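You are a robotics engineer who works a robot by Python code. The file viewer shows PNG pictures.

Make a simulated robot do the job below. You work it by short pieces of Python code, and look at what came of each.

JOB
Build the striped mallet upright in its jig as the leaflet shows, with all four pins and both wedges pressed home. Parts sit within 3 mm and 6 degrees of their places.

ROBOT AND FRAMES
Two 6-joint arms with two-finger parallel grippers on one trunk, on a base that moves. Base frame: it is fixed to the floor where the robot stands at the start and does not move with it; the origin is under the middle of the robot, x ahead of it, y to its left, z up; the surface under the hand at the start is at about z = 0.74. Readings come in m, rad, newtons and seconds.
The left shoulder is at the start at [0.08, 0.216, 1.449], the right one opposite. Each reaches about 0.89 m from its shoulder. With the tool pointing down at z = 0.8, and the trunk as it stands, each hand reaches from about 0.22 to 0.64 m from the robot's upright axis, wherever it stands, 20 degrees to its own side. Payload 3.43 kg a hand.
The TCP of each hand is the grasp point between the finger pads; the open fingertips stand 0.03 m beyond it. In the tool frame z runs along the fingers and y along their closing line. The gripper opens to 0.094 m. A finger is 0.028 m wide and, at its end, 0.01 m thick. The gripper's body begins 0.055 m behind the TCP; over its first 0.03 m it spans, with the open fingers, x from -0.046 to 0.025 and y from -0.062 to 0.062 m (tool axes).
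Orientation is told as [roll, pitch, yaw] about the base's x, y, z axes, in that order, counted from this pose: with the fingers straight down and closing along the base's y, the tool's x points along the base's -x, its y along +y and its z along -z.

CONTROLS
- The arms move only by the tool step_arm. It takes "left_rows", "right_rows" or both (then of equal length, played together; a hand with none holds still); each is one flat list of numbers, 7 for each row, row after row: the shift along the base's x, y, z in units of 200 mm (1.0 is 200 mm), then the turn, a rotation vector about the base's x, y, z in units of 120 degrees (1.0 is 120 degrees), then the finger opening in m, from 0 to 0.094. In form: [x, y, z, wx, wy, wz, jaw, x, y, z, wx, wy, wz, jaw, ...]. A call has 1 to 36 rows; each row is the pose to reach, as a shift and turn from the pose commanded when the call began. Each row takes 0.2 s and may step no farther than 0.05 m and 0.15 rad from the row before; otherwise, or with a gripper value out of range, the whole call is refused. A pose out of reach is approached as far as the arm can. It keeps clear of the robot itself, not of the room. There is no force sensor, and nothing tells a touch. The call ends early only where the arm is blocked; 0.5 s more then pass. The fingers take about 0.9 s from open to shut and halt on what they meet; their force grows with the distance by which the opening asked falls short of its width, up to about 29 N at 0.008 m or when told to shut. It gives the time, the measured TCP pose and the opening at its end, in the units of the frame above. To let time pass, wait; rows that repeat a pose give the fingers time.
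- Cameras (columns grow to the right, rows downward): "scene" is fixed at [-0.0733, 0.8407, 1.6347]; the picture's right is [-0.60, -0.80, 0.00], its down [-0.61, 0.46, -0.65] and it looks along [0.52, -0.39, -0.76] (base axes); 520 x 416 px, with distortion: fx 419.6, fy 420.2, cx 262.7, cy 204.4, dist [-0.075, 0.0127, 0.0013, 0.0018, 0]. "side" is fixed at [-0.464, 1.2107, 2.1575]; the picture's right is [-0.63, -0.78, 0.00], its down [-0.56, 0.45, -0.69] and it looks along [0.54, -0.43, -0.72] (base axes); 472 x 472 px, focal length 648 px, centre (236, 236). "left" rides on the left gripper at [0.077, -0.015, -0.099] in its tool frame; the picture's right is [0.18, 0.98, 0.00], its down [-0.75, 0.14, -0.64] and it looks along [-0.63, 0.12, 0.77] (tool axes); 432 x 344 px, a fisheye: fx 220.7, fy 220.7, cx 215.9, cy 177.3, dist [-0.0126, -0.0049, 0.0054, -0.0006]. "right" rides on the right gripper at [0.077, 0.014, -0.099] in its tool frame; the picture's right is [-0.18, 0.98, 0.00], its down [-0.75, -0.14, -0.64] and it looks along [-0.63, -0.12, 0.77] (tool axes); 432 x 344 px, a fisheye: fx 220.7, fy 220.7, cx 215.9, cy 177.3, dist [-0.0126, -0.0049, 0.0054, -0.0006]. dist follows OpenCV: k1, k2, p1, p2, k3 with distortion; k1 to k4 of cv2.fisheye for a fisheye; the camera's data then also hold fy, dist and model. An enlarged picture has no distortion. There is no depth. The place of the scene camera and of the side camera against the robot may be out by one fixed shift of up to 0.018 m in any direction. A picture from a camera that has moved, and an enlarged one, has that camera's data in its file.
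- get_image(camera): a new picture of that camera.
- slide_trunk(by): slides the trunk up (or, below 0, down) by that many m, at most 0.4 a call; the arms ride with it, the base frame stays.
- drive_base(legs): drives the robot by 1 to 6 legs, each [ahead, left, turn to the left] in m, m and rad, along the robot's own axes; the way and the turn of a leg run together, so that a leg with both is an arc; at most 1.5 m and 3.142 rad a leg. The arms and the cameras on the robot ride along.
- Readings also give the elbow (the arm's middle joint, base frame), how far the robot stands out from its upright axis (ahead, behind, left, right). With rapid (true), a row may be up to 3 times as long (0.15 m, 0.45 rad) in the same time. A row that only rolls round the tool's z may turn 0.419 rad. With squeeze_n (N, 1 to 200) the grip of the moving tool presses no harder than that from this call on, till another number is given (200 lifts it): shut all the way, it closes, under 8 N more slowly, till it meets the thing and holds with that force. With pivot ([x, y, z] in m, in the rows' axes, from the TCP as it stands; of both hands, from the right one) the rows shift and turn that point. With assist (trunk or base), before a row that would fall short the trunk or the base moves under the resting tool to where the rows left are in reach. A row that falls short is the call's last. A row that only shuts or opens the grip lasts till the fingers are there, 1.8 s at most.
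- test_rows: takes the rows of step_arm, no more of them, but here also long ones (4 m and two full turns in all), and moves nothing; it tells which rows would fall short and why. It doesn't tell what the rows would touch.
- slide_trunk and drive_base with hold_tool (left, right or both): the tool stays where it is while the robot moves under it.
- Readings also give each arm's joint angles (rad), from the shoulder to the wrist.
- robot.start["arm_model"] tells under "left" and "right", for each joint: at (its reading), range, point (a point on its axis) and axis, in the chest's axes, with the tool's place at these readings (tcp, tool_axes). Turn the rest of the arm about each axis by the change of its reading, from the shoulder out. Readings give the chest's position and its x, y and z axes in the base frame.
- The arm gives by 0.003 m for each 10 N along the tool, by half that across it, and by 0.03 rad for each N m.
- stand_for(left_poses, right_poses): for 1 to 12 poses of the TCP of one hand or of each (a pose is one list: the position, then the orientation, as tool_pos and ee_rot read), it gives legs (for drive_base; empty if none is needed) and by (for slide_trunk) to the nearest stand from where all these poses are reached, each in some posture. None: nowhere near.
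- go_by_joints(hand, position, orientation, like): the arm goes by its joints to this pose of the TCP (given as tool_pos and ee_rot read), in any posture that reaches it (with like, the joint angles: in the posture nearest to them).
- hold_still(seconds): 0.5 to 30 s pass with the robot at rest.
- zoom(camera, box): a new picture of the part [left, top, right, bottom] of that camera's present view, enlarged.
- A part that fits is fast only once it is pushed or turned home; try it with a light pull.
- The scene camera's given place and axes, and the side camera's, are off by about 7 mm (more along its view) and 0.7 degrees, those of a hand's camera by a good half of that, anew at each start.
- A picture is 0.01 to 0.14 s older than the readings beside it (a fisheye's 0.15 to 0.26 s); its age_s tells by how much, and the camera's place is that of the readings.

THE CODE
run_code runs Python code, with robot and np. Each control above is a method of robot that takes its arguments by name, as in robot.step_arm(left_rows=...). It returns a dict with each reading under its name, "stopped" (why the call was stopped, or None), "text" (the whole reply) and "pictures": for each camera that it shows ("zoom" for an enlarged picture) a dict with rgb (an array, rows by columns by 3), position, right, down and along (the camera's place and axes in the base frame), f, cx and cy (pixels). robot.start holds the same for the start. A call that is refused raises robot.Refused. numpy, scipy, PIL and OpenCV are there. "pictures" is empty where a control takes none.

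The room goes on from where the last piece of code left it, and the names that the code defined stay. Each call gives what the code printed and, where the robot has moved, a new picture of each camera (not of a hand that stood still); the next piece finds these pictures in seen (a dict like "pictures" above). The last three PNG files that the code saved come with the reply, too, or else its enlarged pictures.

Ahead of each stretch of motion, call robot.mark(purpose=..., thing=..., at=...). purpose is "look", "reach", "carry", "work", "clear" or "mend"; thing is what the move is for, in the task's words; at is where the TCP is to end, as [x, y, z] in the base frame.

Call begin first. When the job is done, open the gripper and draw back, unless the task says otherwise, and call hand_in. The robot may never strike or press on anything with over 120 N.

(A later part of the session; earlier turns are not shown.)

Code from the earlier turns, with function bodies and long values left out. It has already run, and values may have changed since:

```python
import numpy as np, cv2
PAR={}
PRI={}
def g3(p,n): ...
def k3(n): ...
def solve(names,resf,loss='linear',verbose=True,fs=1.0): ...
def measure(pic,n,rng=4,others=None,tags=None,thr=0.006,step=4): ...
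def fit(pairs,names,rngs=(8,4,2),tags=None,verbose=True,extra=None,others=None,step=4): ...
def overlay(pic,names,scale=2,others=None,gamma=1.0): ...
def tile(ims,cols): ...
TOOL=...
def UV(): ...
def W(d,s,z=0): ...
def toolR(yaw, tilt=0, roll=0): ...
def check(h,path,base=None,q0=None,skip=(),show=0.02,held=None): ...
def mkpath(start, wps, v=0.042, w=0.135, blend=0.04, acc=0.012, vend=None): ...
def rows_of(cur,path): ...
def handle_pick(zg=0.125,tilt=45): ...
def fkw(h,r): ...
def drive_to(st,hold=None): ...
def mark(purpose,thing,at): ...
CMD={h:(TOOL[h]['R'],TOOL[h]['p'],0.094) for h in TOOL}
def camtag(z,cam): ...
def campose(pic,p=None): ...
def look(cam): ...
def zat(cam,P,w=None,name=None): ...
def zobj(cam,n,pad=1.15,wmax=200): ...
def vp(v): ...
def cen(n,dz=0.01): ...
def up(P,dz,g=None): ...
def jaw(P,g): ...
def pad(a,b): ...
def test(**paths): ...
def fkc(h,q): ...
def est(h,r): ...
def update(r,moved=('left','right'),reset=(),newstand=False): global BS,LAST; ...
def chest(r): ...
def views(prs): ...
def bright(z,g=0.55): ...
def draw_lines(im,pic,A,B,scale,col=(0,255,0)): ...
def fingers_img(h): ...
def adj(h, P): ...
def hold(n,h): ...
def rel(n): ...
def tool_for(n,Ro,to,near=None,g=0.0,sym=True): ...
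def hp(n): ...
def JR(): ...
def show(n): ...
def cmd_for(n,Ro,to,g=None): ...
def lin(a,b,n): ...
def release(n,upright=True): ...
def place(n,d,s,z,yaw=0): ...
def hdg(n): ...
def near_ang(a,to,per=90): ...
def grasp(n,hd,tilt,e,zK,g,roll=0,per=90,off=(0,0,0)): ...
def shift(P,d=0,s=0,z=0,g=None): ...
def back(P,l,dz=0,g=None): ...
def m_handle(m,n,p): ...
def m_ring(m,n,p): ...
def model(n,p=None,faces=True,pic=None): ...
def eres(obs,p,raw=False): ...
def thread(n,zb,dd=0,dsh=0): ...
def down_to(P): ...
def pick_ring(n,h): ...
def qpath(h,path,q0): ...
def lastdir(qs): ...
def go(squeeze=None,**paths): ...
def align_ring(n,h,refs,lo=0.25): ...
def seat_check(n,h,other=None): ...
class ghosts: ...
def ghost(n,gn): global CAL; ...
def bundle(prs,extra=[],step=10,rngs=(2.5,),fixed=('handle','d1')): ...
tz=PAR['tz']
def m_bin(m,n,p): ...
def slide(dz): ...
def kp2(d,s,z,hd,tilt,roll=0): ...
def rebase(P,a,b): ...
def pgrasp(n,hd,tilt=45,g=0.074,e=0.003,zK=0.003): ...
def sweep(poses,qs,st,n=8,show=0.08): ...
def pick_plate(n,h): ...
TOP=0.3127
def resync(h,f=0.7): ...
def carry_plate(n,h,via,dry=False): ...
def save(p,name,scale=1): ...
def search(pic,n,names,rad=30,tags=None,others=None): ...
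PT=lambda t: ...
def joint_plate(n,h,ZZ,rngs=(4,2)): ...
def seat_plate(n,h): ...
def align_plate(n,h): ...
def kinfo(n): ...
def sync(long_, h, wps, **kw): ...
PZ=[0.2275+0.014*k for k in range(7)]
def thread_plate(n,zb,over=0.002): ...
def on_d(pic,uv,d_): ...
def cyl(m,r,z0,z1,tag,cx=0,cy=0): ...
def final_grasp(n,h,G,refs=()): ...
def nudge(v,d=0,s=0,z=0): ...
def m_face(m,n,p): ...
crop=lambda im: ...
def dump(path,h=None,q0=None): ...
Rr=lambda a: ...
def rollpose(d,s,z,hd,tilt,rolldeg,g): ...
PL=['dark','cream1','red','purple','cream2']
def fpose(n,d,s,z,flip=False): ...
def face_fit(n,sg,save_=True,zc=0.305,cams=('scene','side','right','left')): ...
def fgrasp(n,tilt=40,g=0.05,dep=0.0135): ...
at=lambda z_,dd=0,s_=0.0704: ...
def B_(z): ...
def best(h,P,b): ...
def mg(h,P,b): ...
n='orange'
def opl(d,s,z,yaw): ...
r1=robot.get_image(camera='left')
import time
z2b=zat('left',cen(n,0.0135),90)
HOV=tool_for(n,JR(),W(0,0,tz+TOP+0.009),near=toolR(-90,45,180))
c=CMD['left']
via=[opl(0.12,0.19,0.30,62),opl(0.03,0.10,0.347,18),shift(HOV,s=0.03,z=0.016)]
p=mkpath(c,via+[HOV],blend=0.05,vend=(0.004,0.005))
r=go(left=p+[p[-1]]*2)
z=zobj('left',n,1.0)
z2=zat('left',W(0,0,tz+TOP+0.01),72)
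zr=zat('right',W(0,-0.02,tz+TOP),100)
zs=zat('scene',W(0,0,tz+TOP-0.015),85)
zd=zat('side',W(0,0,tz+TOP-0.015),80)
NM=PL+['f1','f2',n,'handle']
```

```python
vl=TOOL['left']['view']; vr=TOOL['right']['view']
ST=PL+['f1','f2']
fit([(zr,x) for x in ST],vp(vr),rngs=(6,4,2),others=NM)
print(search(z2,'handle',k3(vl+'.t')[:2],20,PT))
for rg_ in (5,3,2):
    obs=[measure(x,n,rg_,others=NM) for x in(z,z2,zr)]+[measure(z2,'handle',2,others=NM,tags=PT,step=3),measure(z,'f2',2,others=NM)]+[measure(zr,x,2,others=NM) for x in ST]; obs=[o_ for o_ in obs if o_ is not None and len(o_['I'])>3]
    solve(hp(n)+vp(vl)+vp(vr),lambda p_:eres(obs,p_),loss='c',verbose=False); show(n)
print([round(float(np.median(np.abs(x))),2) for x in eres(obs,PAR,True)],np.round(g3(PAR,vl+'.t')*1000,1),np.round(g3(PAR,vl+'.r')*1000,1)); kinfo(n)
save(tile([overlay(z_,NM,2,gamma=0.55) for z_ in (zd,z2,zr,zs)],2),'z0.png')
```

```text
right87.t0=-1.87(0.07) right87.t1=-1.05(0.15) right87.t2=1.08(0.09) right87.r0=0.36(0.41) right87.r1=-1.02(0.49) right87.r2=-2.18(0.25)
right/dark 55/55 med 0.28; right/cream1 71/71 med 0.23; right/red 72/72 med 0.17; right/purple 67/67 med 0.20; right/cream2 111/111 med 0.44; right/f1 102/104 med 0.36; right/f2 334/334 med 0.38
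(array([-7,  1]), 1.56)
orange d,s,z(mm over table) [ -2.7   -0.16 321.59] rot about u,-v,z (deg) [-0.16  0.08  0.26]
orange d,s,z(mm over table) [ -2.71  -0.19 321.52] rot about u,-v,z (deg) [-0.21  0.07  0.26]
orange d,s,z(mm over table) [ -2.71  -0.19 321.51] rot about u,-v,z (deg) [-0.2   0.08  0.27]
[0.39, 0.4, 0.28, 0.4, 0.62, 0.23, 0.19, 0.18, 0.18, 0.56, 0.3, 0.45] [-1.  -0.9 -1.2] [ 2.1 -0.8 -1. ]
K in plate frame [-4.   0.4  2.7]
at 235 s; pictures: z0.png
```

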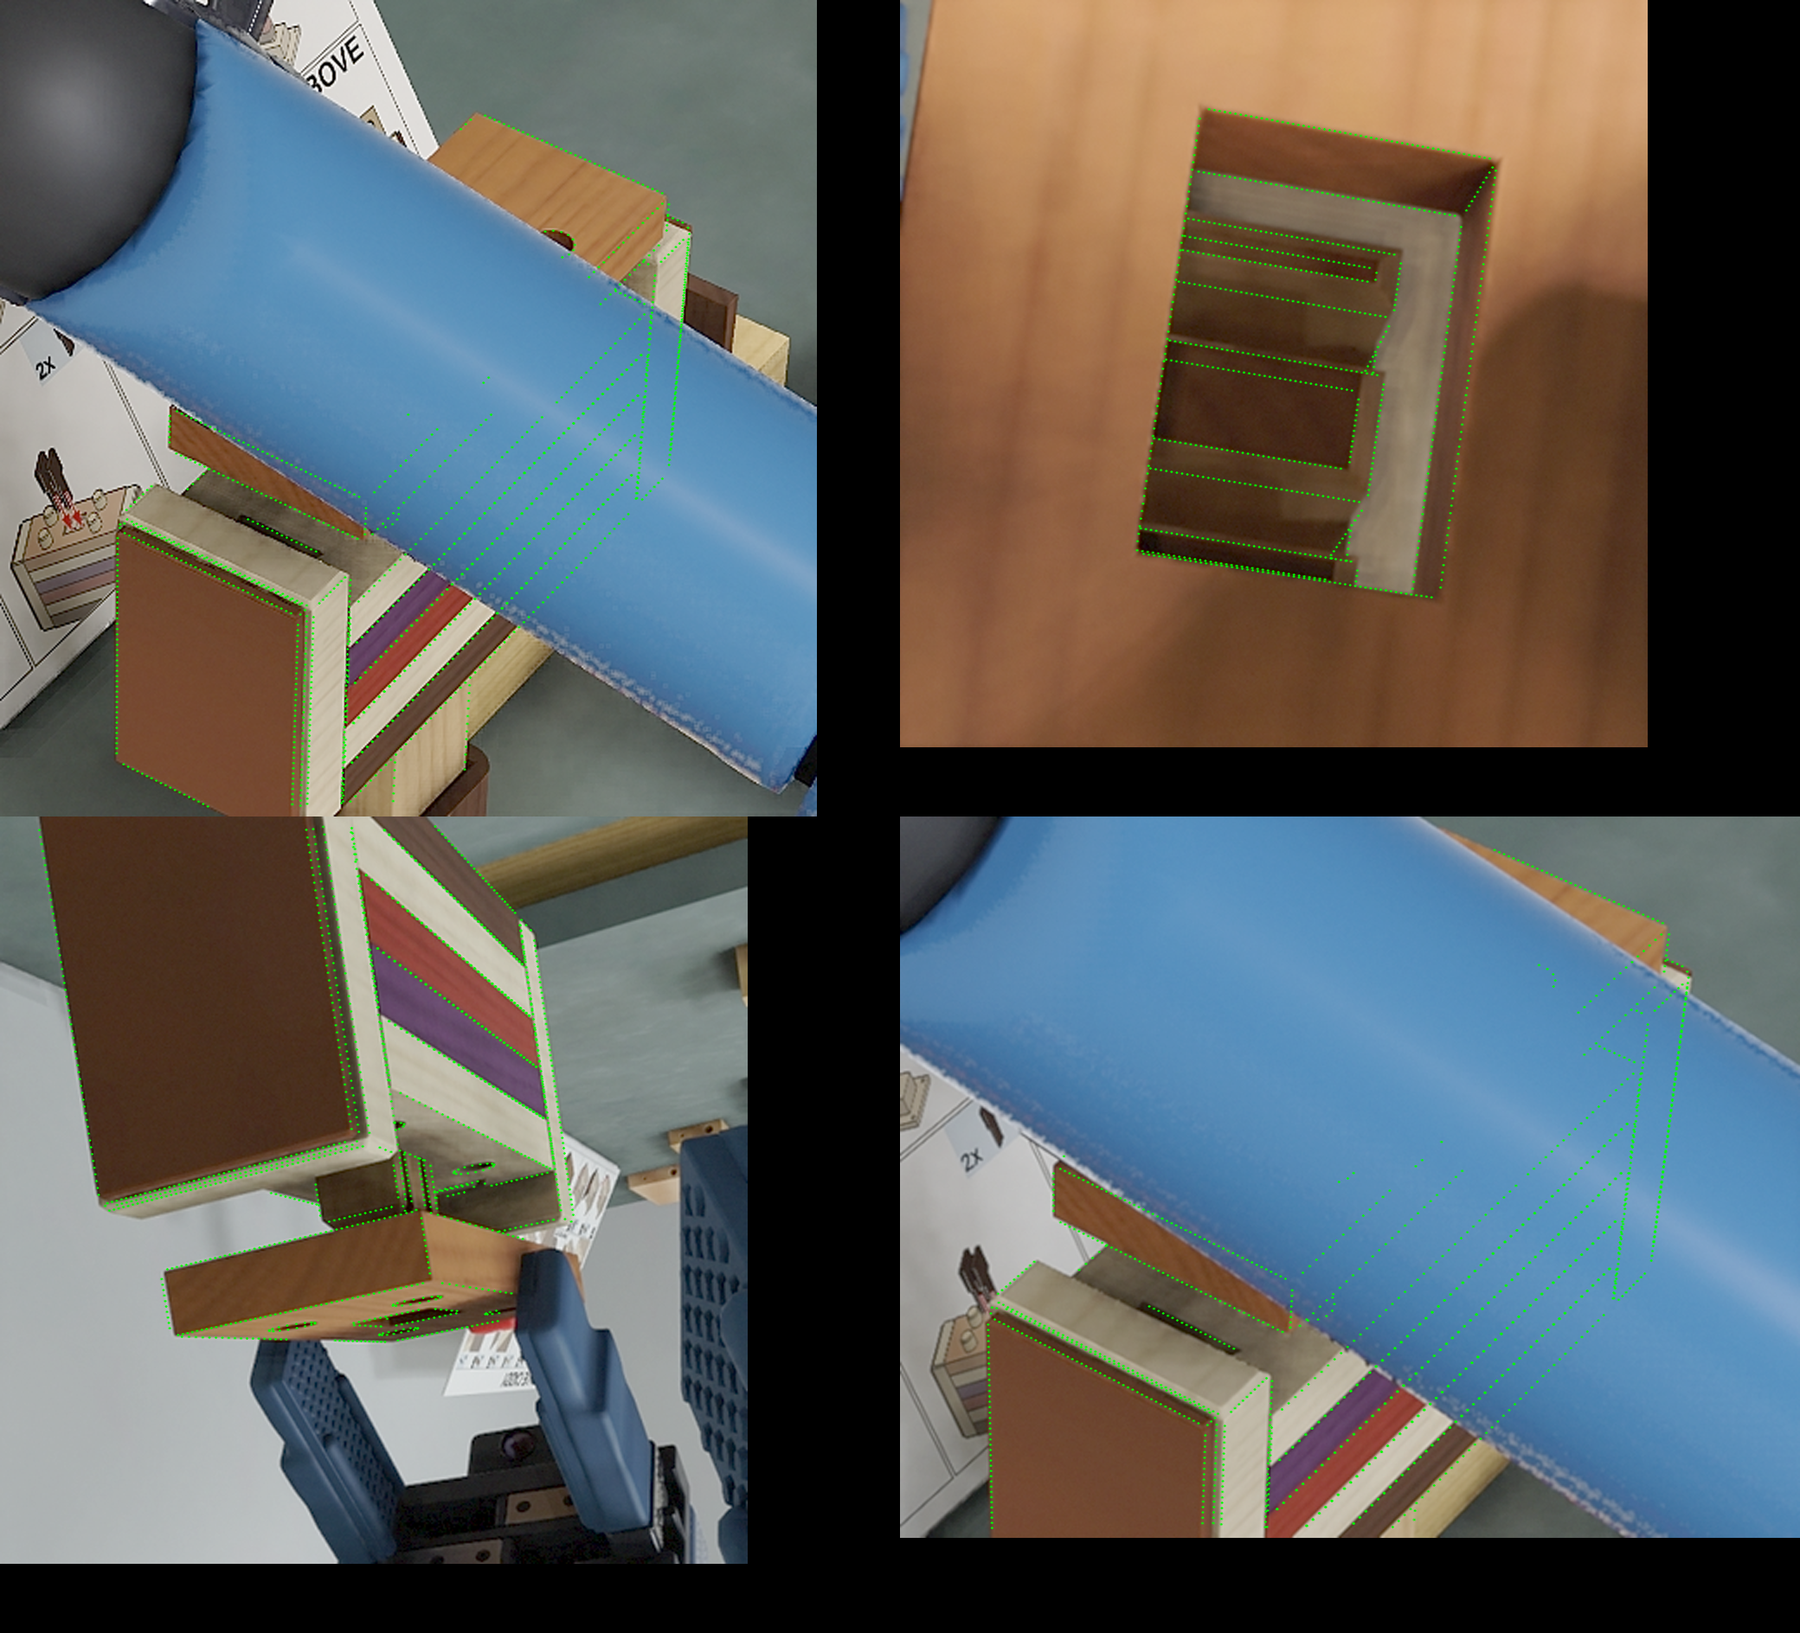

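```python
at=lambda z_,dd=0,s_=0: cmd_for(n,JR(),W(dd,s_,tz+z_))
p=[at(0.3205,-0.001),at(0.318),at(TOP+0.003)]
mark('carry','orange plate',at(PZ[5])[1])
r=go(left=p+[p[-1]]); show(n)
def ofit():
    global z,z2,zr,zs,zd
    vl=TOOL['left']['view']
    z=zobj('left',n,1.0); z2=zat('left',W(0,0,tz+TOP+0.01),72); zr=zat('right',W(0,-0.02,tz+TOP),100); zs=zat('scene',W(0,0,tz+TOP-0.015),85); zd=zat('side',W(0,0,tz+TOP-0.015),80)
    print(search(z2,'handle',k3(vl+'.t')[:2],16,PT))
    for rg_ in (5,3,2):
        obs=[measure(x,n,rg_,others=NM) for x in(z,z2,zr)]+[measure(z2,'handle',2,others=NM,tags=PT,step=3),measure(z,'f2',2,others=NM)]; obs=[o_ for o_ in obs if o_ is not None and len(o_['I'])>3]
        solve(hp(n)+vp(vl),lambda p_:eres(obs,p_),loss='c',verbose=False)
    show(n); print([round(float(np.median(np.abs(x))),2) for x in eres(obs,PAR,True)]); kinfo(n)
    save(tile([overlay(z_,NM,2,gamma=0.55) for z_ in (zd,z2,zr,zs)],2),'z0.png')
ofit()
```

```text
left est-cmd [-0.6  1.6  0.6] [-0.  -3.1  2. ] read-fk [ 0.6  0.2 -1.5] gap 0.0572
t 236.3 stopped None base [-0.521 -0.121] hd 21.6 trunk 1.4800
  qerr [ 4. -2.  7.  2. -2.  0.] dir [-0.2  0.7 -1.  -1.   1.  -1. ]
orange d,s,z(mm over table) [  2.63   1.82 316.31] rot about u,-v,z (deg) [-0.11  0.19 -0.2 ]
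(array([-12,  -5]), 1.38)
orange d,s,z(mm over table) [  1.17   2.56 317.11] rot about u,-v,z (deg) [-0.26  0.07 -0.11]
[0.3, 0.31, 0.18, 0.53, 1.51]
K in plate frame [-4.   0.4  2.8]
at 236 s; pictures: scene, left, side, z0.png
```

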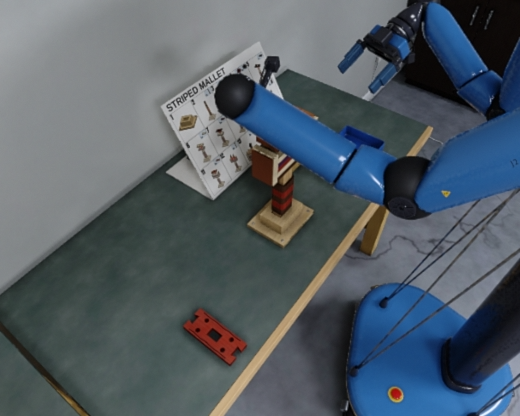

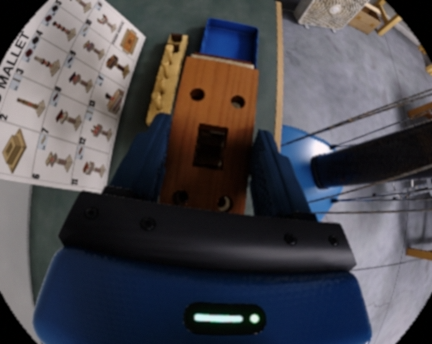

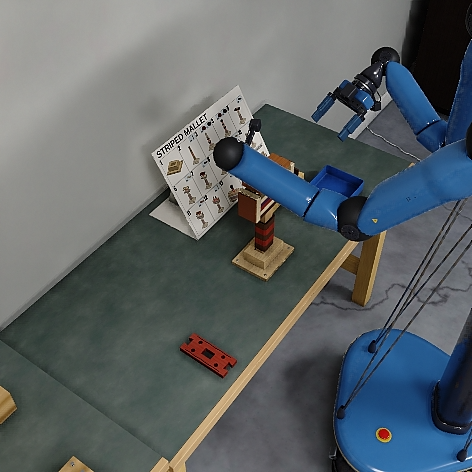

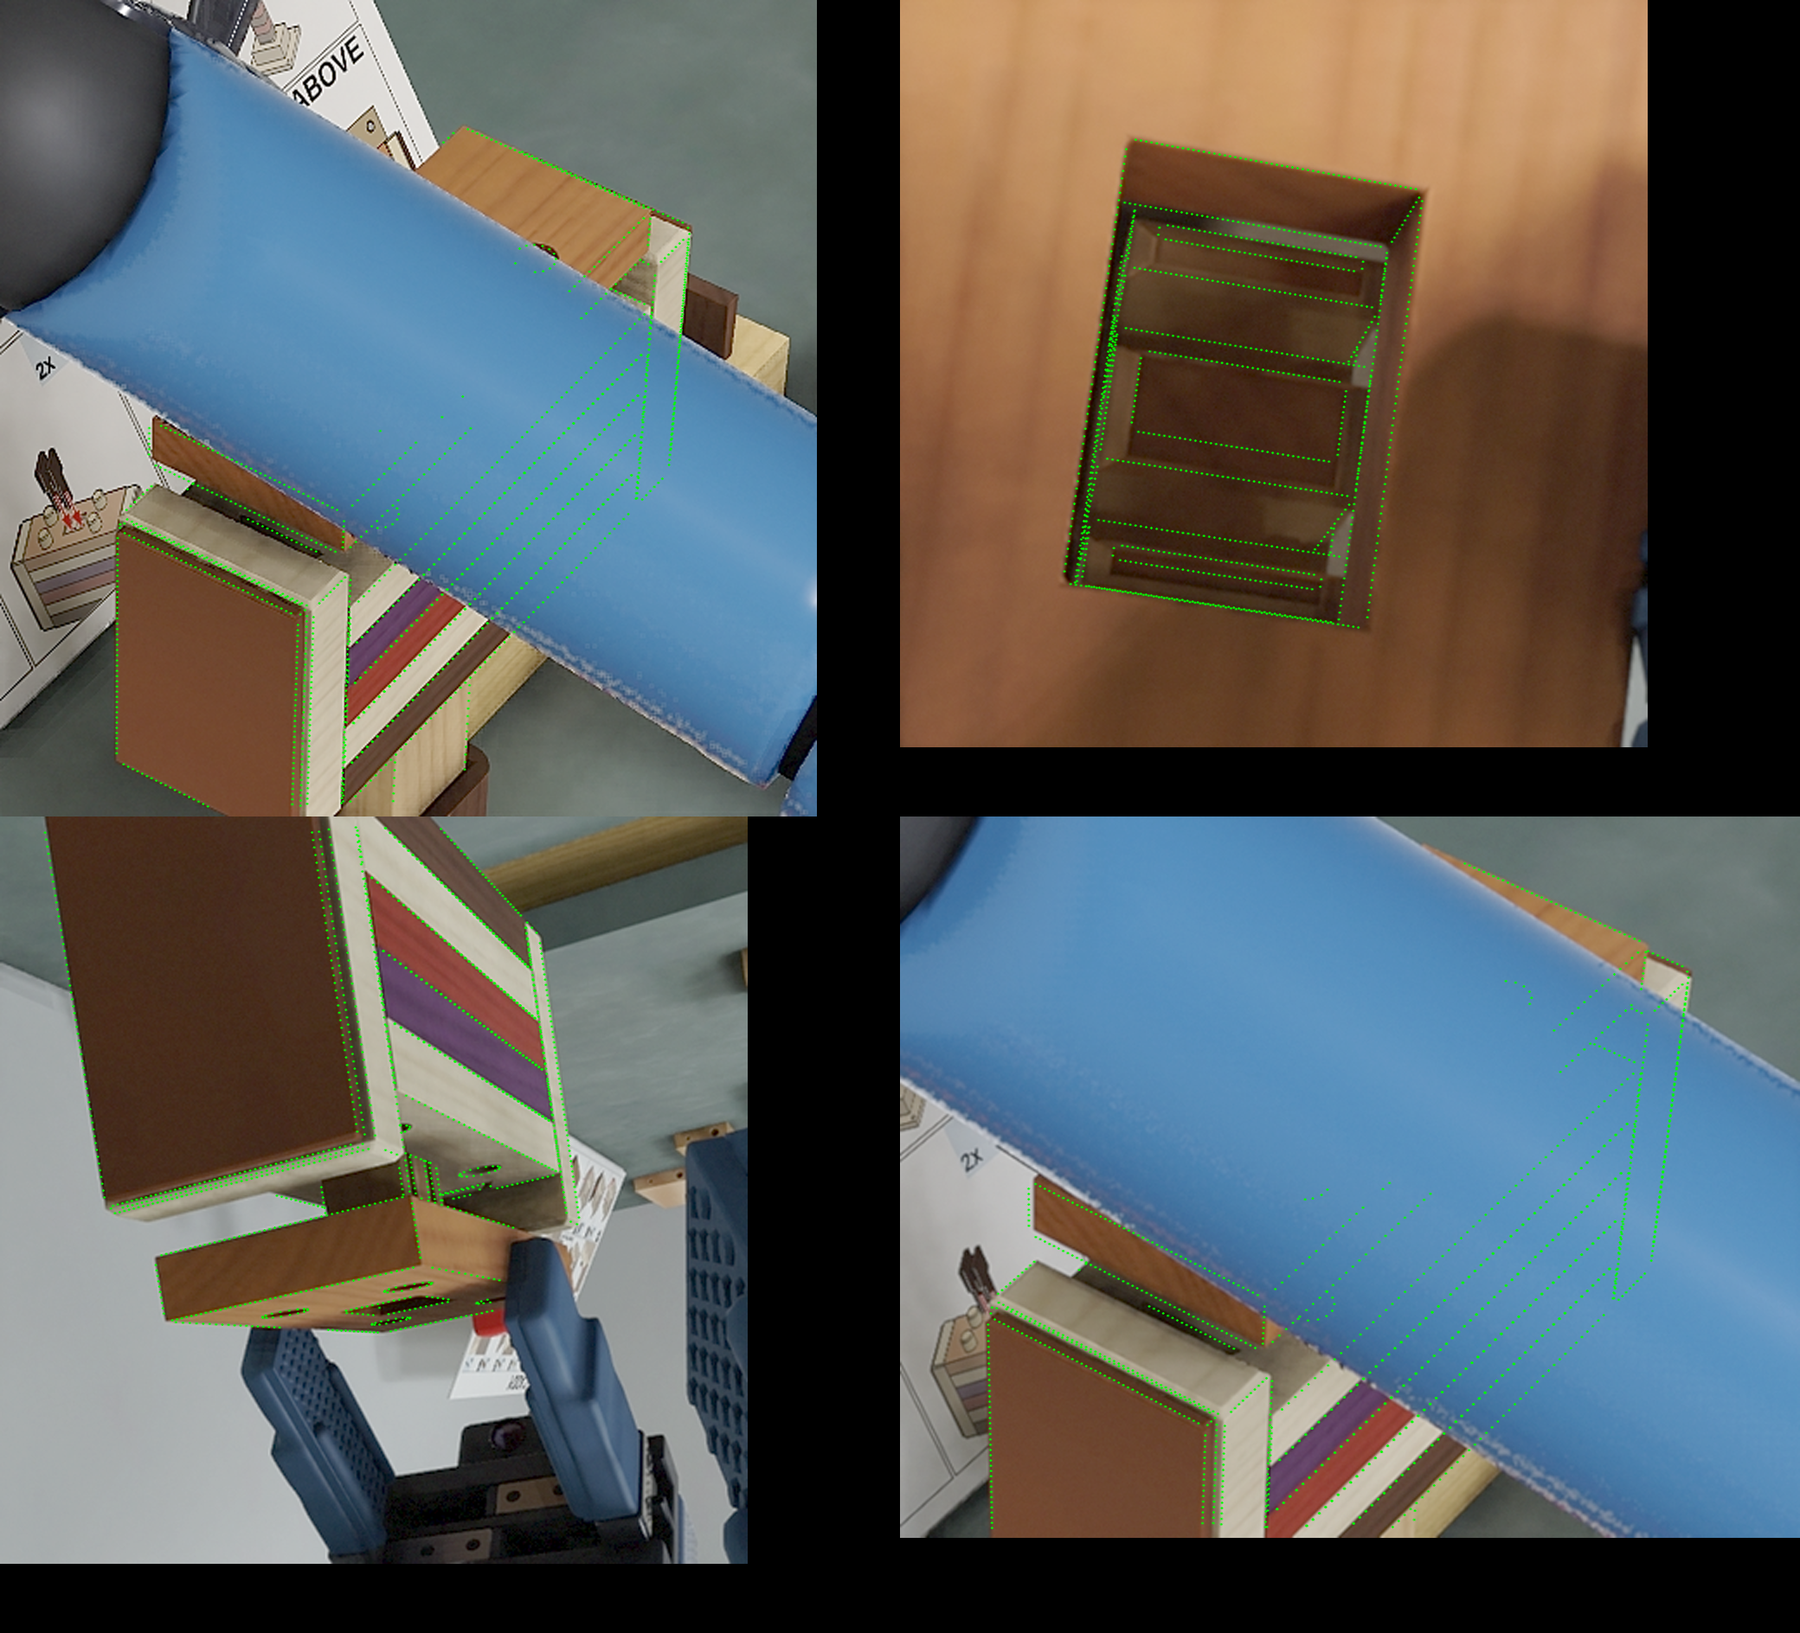

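```python
vl=TOOL['left']['view']
nudge(vl,s=-0.0015); show(n)
def notblue(ob,pic):
    return ob
o_=measure(zd,n,3,others=NM); print({k_:(np.shape(v_) if hasattr(v_,'shape') else type(v_)) for k_,v_ in o_.items()})
for rg_ in (2,2):
    obs=[measure(x,n,rg_,others=NM) for x in(z,z2,zr,zs,zd)]+[measure(z2,'handle',2,others=NM,tags=PT,step=3),measure(z,'f2',2,others=NM)]; obs=[o_ for o_ in obs if o_ is not None and len(o_['I'])>3]
    solve(hp(n)+vp(vl),lambda p_:eres(obs,p_),loss='c',verbose=False); show(n)
print([round(float(np.median(np.abs(x))),2) for x in eres(obs,PAR,True)],[len(o_['I']) for o_ in obs]); kinfo(n)
save(tile([overlay(z_,NM,2,gamma=0.55) for z_ in (zd,z2,z,zs)],2),'z0.png')
```

```text
orange d,s,z(mm over table) [  1.17   1.06 317.11] rot about u,-v,z (deg) [-0.26  0.07 -0.11]
{'pic': <class 'dict'>, 'n': <class 'str'>, 'I': (140,), 'T': (140,), 'uv': (140, 2), 'N': (140, 2), 'w': (140,), 'tot': <class 'int'>}
orange d,s,z(mm over table) [  1.18   1.16 317.18] rot about u,-v,z (deg) [-0.32  0.11 -0.22]
orange d,s,z(mm over table) [  1.18   1.2  317.18] rot about u,-v,z (deg) [-0.32  0.1  -0.23]
[0.36, 0.33, 0.25, 0.6, 0.48, 0.63, 0.12] [231, 294, 227, 114, 139, 464, 30]
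K in plate frame [-3.9  0.4  2.6]
at 236 s; pictures: z0.png
```

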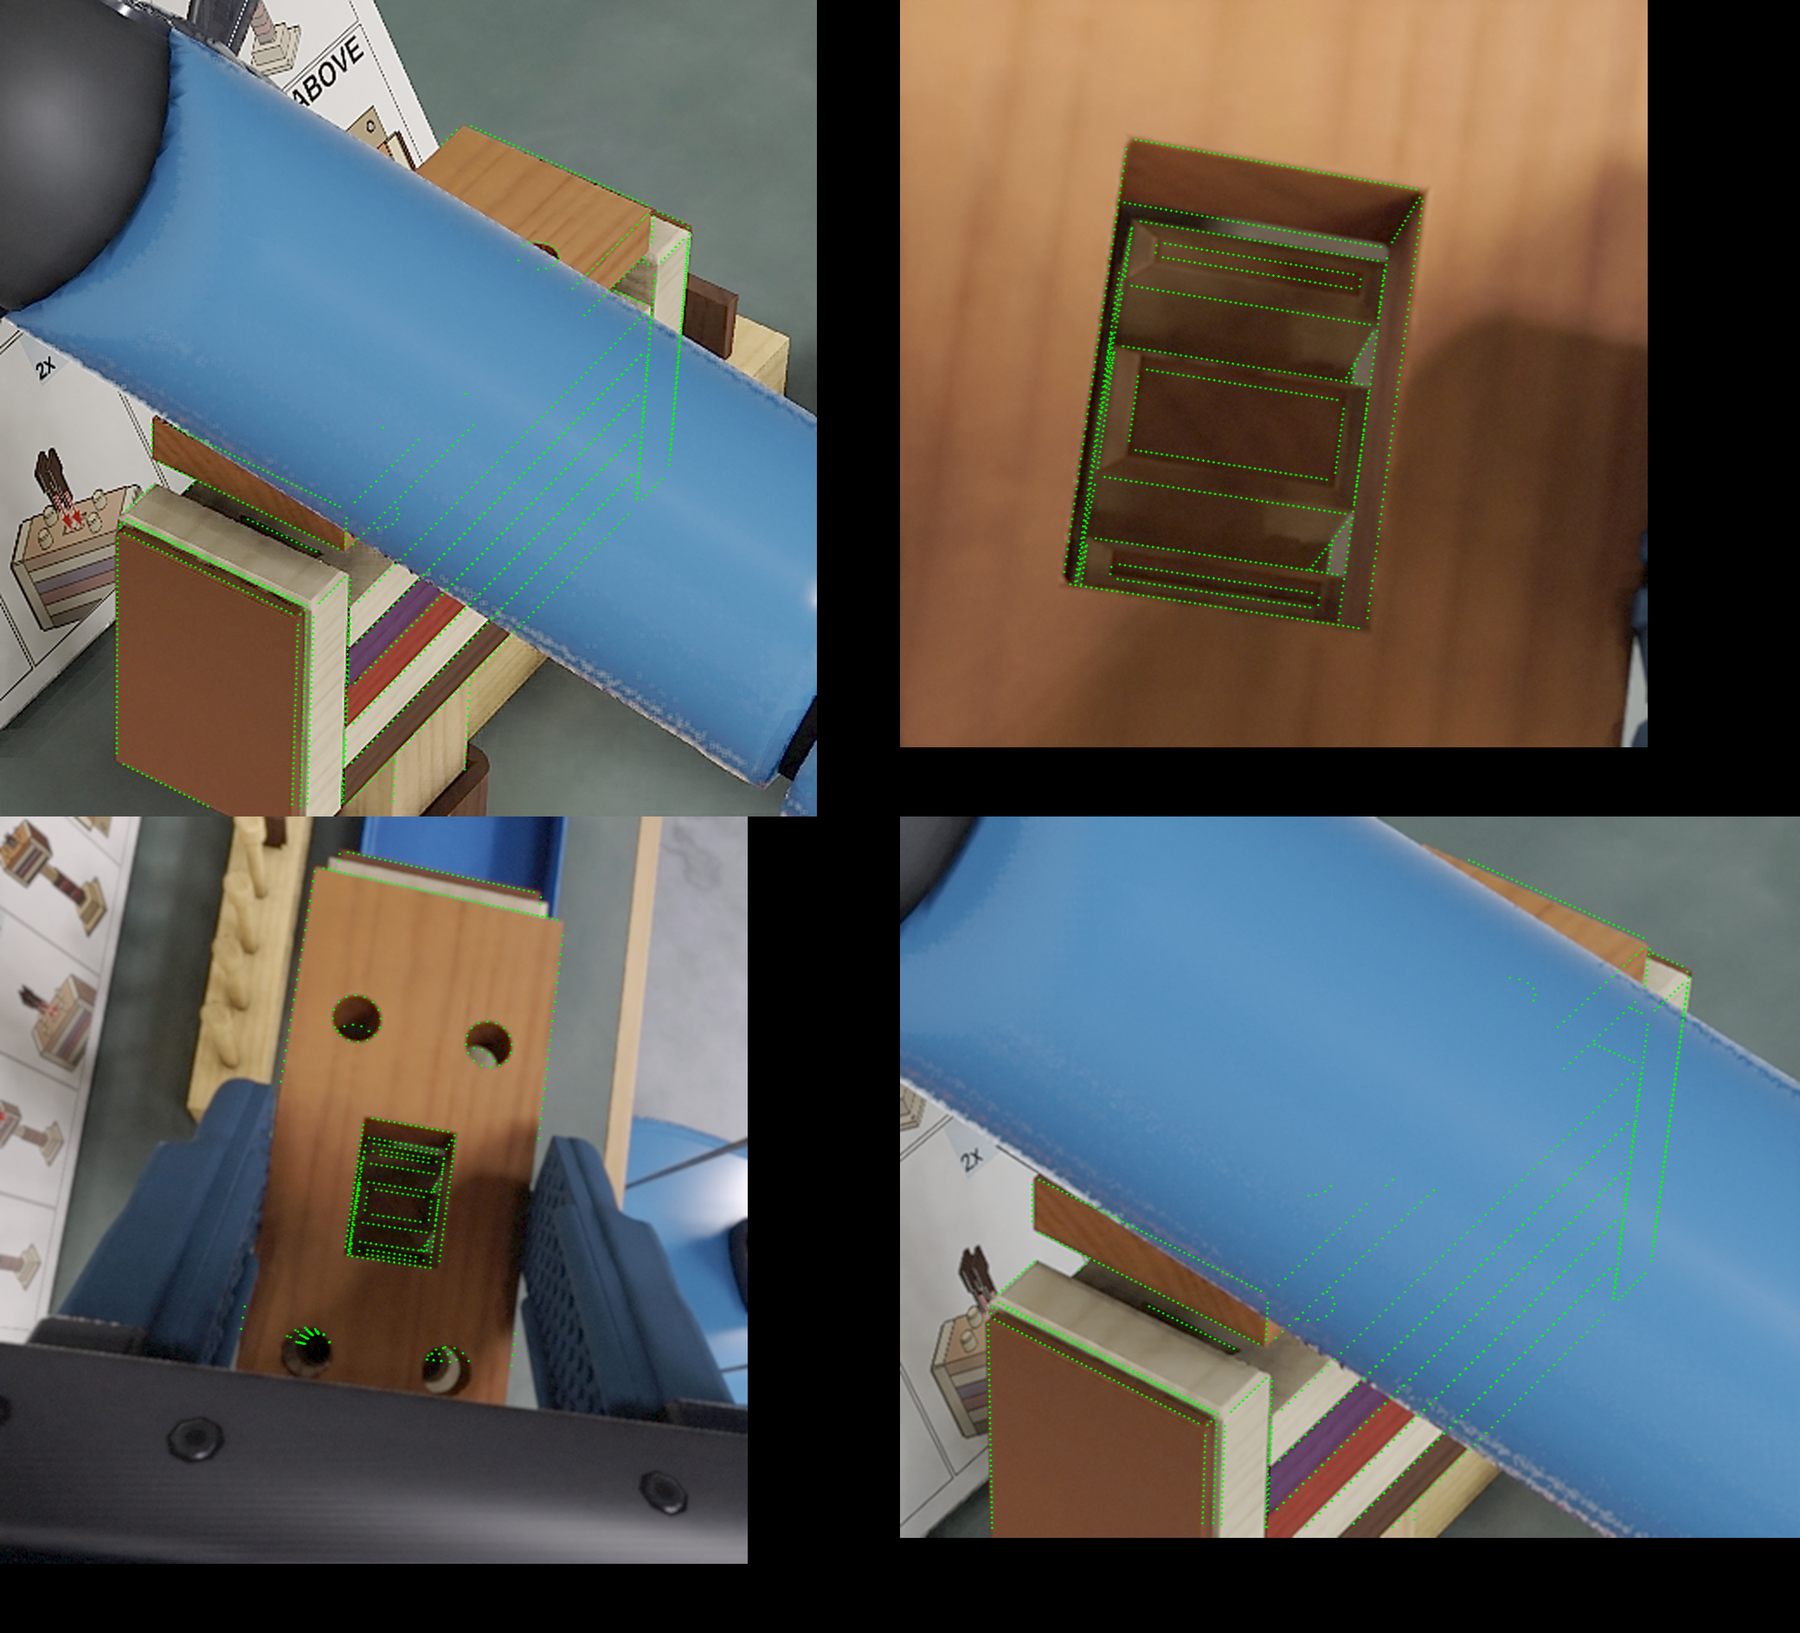

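```python
p=[at(0.3165),at(0.315),at(TOP+0.0005),at(TOP-0.002),at(TOP-0.005)]
r=go(left=p+[p[-1]]); show(n)
def ofit(rn=(6,3,2)):
    global z,z2,zr,zs,zd
    vl=TOOL['left']['view']
    z=zobj('left',n,1.0); z2=zat('left',W(0,0,tz+TOP+0.01),72); zr=zat('right',W(0,-0.02,tz+TOP),100); zs=zat('scene',W(0,0,tz+TOP-0.015),85); zd=zat('side',W(0,0,tz+TOP-0.015),80)
    for rg_ in rn:
        obs=[measure(x,n,rg_,others=NM) for x in(z,z2,zr,zs,zd)]+[measure(z,'f2',rg_,others=NM)]+([measure(z2,'handle',2,others=NM,tags=PT,step=3)] if rg_<=2 else []); obs=[o_ for o_ in obs if o_ is not None and len(o_['I'])>3]
        solve(hp(n)+vp(vl),lambda p_:eres(obs,p_),loss='c',verbose=False); show(n)
    print([round(float(np.median(np.abs(x))),2) for x in eres(obs,PAR,True)]); kinfo(n)
    save(tile([overlay(z_,NM,2,gamma=0.55) for z_ in (zd,z2,zr,zs)],2),'z0.png')
ofit()
```

```text
left est-cmd [0.1 0.3 1.2] [-0.9  3.4 -1.8] read-fk [-0.8 -0.4 -1.3] gap 0.0572
t 237.6 stopped None base [-0.521 -0.121] hd 21.6 trunk 1.4800
  qerr [ 0.  4. -3.  1. -5.  3.] dir [-0.7 -1.  -1.  -1.   1.  -1. ]
orange d,s,z(mm over table) [  1.62  -0.73 307.51] rot about u,-v,z (deg) [ 0.38 -0.16 -0.18]
orange d,s,z(mm over table) [  0.72  -0.11 307.48] rot about u,-v,z (deg) [ 0.44 -0.18 -0.08]
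orange d,s,z(mm over table) [  0.7    0.02 307.47] rot about u,-v,z (deg) [ 0.41 -0.18 -0.08]
orange d,s,z(mm over table) [  0.57   0.09 307.49] rot about u,-v,z (deg) [ 0.41 -0.18 -0.05]
[0.22, 0.24, 0.19, 0.45, 0.45, 0.48, 0.59]
K in plate frame [-4.1  0.4  2.9]
at 238 s; pictures: scene, left, side, z0.png
```

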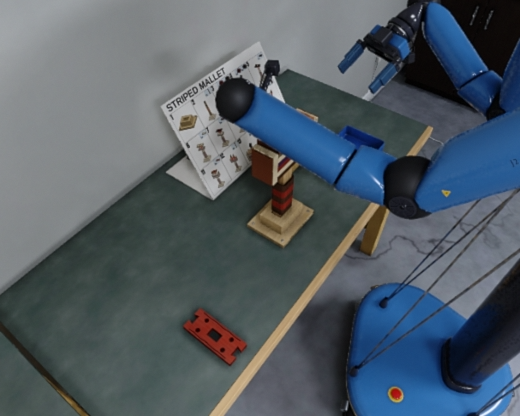

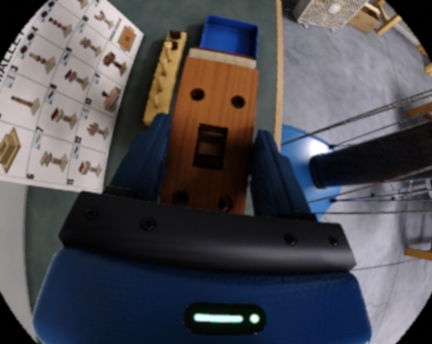

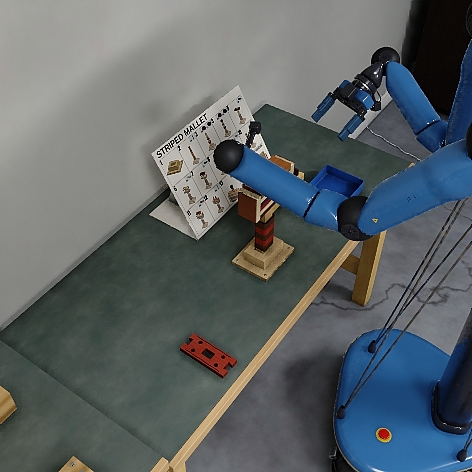

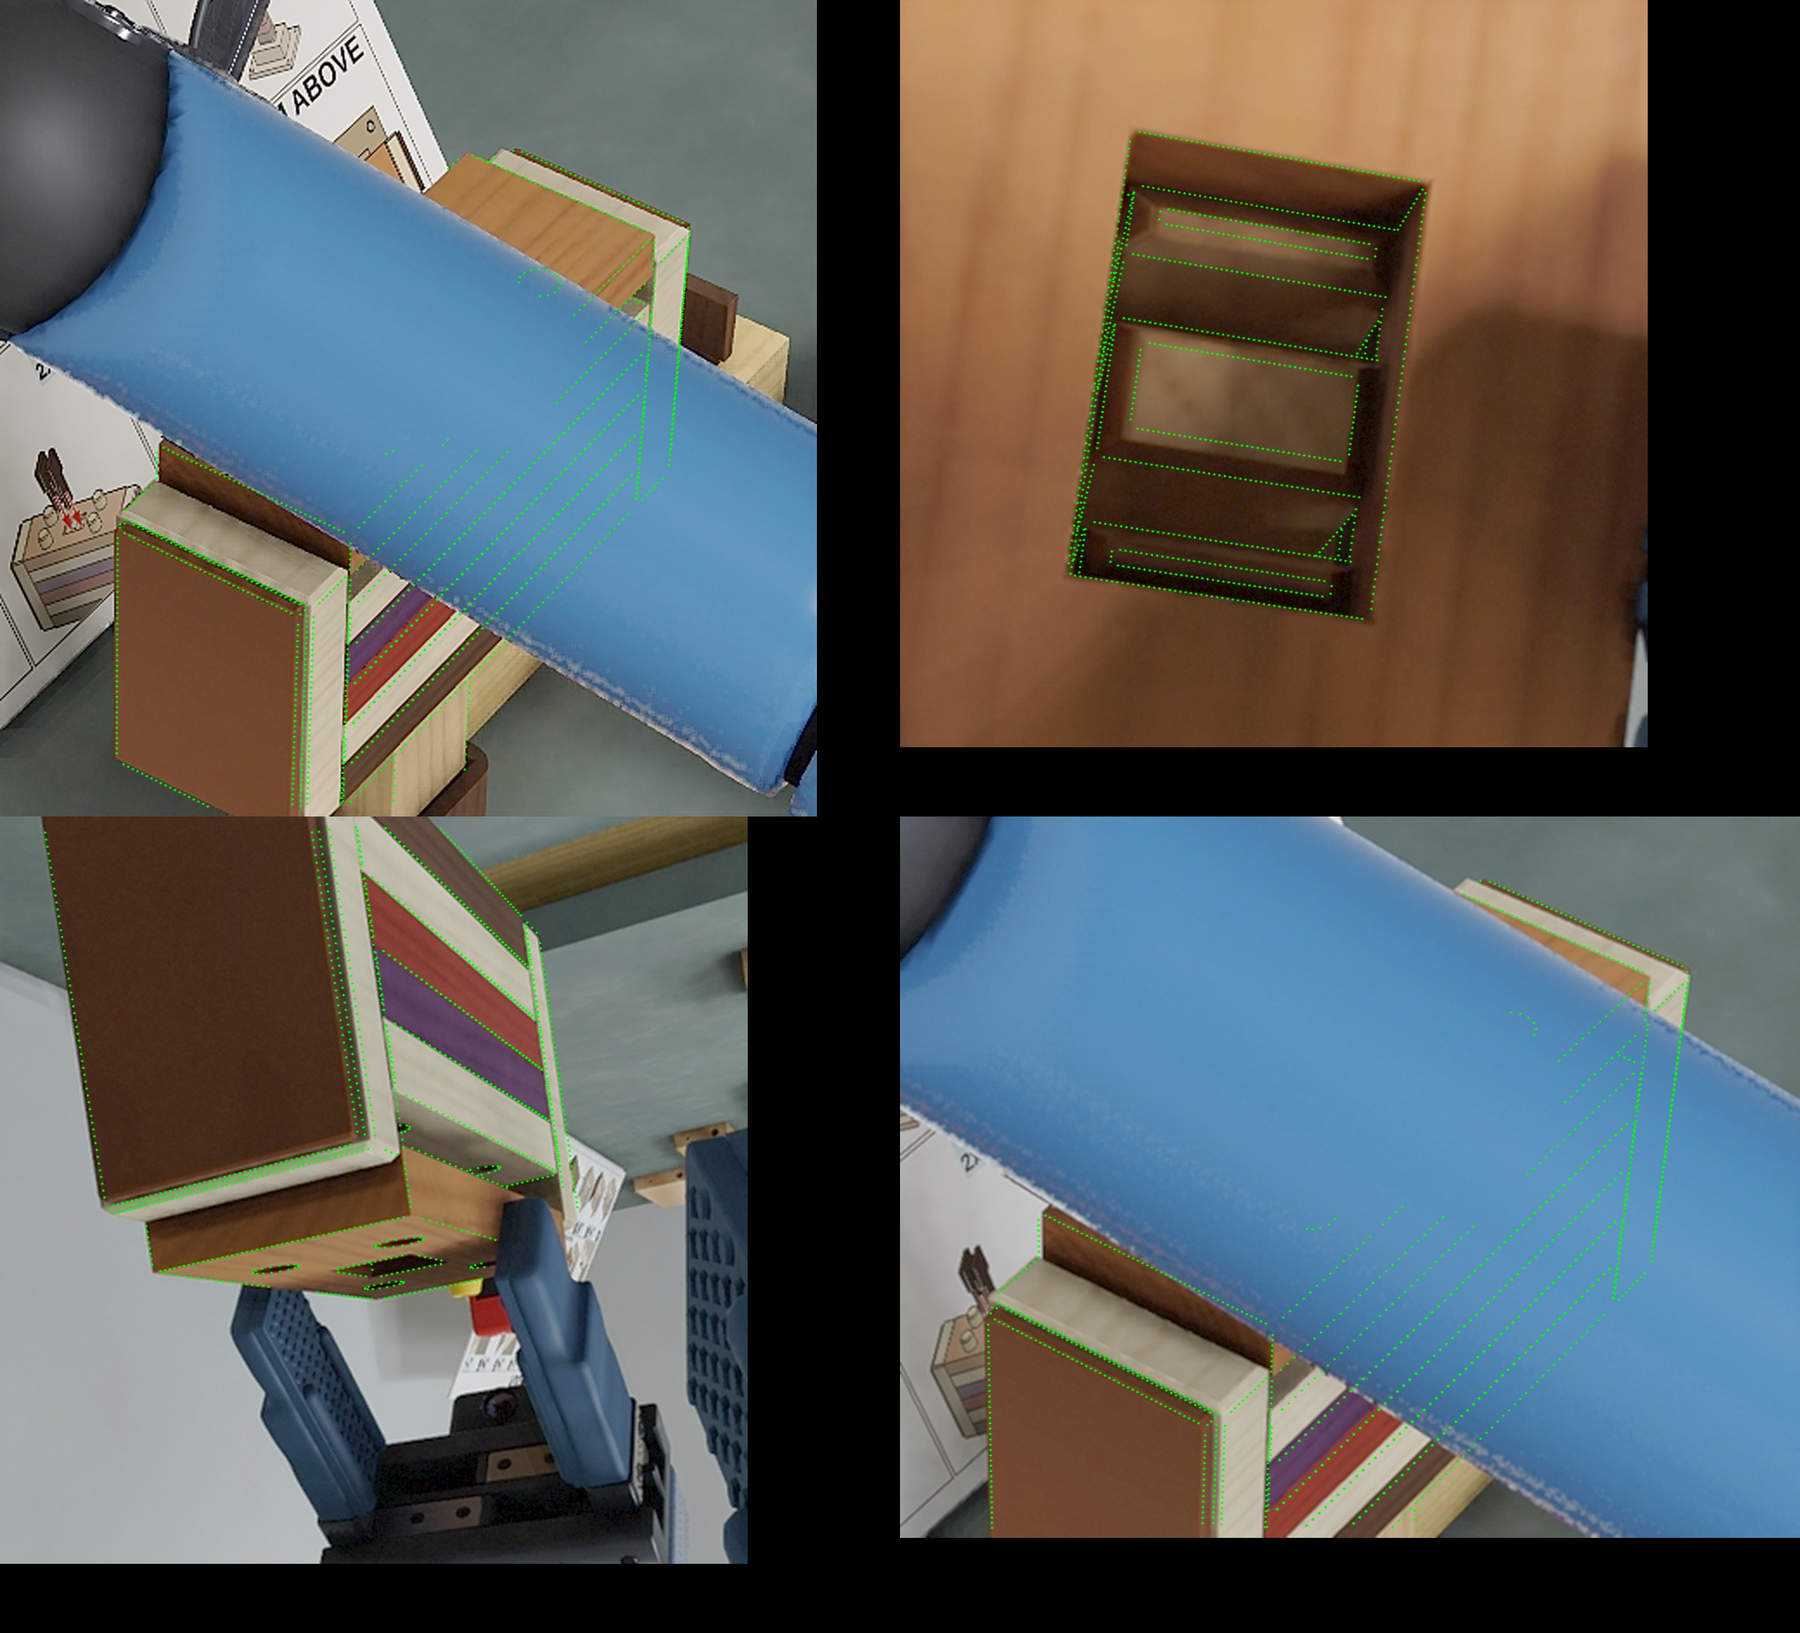

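```python
p=[at(0.305),at(0.301),at(PZ[5]+0.0005),at(PZ[5]-0.0015)]
r=go(left=p+[p[-1]]); show(n)
ofit()
```

```text
left est-cmd [0.1 1.5 3.3] [-3.1  5.  -3. ] read-fk [-1.2 -0.9 -0.4] gap 0.0572
t 238.7 stopped None base [-0.521 -0.121] hd 21.6 trunk 1.4800
  qerr [  3.   8.  -3.   3. -10.   5.] dir [ 0.3 -1.  -1.  -0.6  1.  -1. ]
orange d,s,z(mm over table) [  1.21   0.16 297.84] rot about u,-v,z (deg) [ 0.11  0.1  -0.12]
orange d,s,z(mm over table) [  0.53  -1.27 296.88] rot about u,-v,z (deg) [ 0.16  0.06 -0.27]
orange d,s,z(mm over table) [  0.32  -1.07 296.99] rot about u,-v,z (deg) [ 0.22  0.12 -0.35]
orange d,s,z(mm over table) [  0.46  -1.14 296.95] rot about u,-v,z (deg) [ 0.15  0.17 -0.31]
[0.44, 0.33, 0.29, 0.43, 0.45, 0.42, 0.66]
K in plate frame [-3.7  0.4  1.7]
at 239 s; pictures: scene, left, side, z0.png
```

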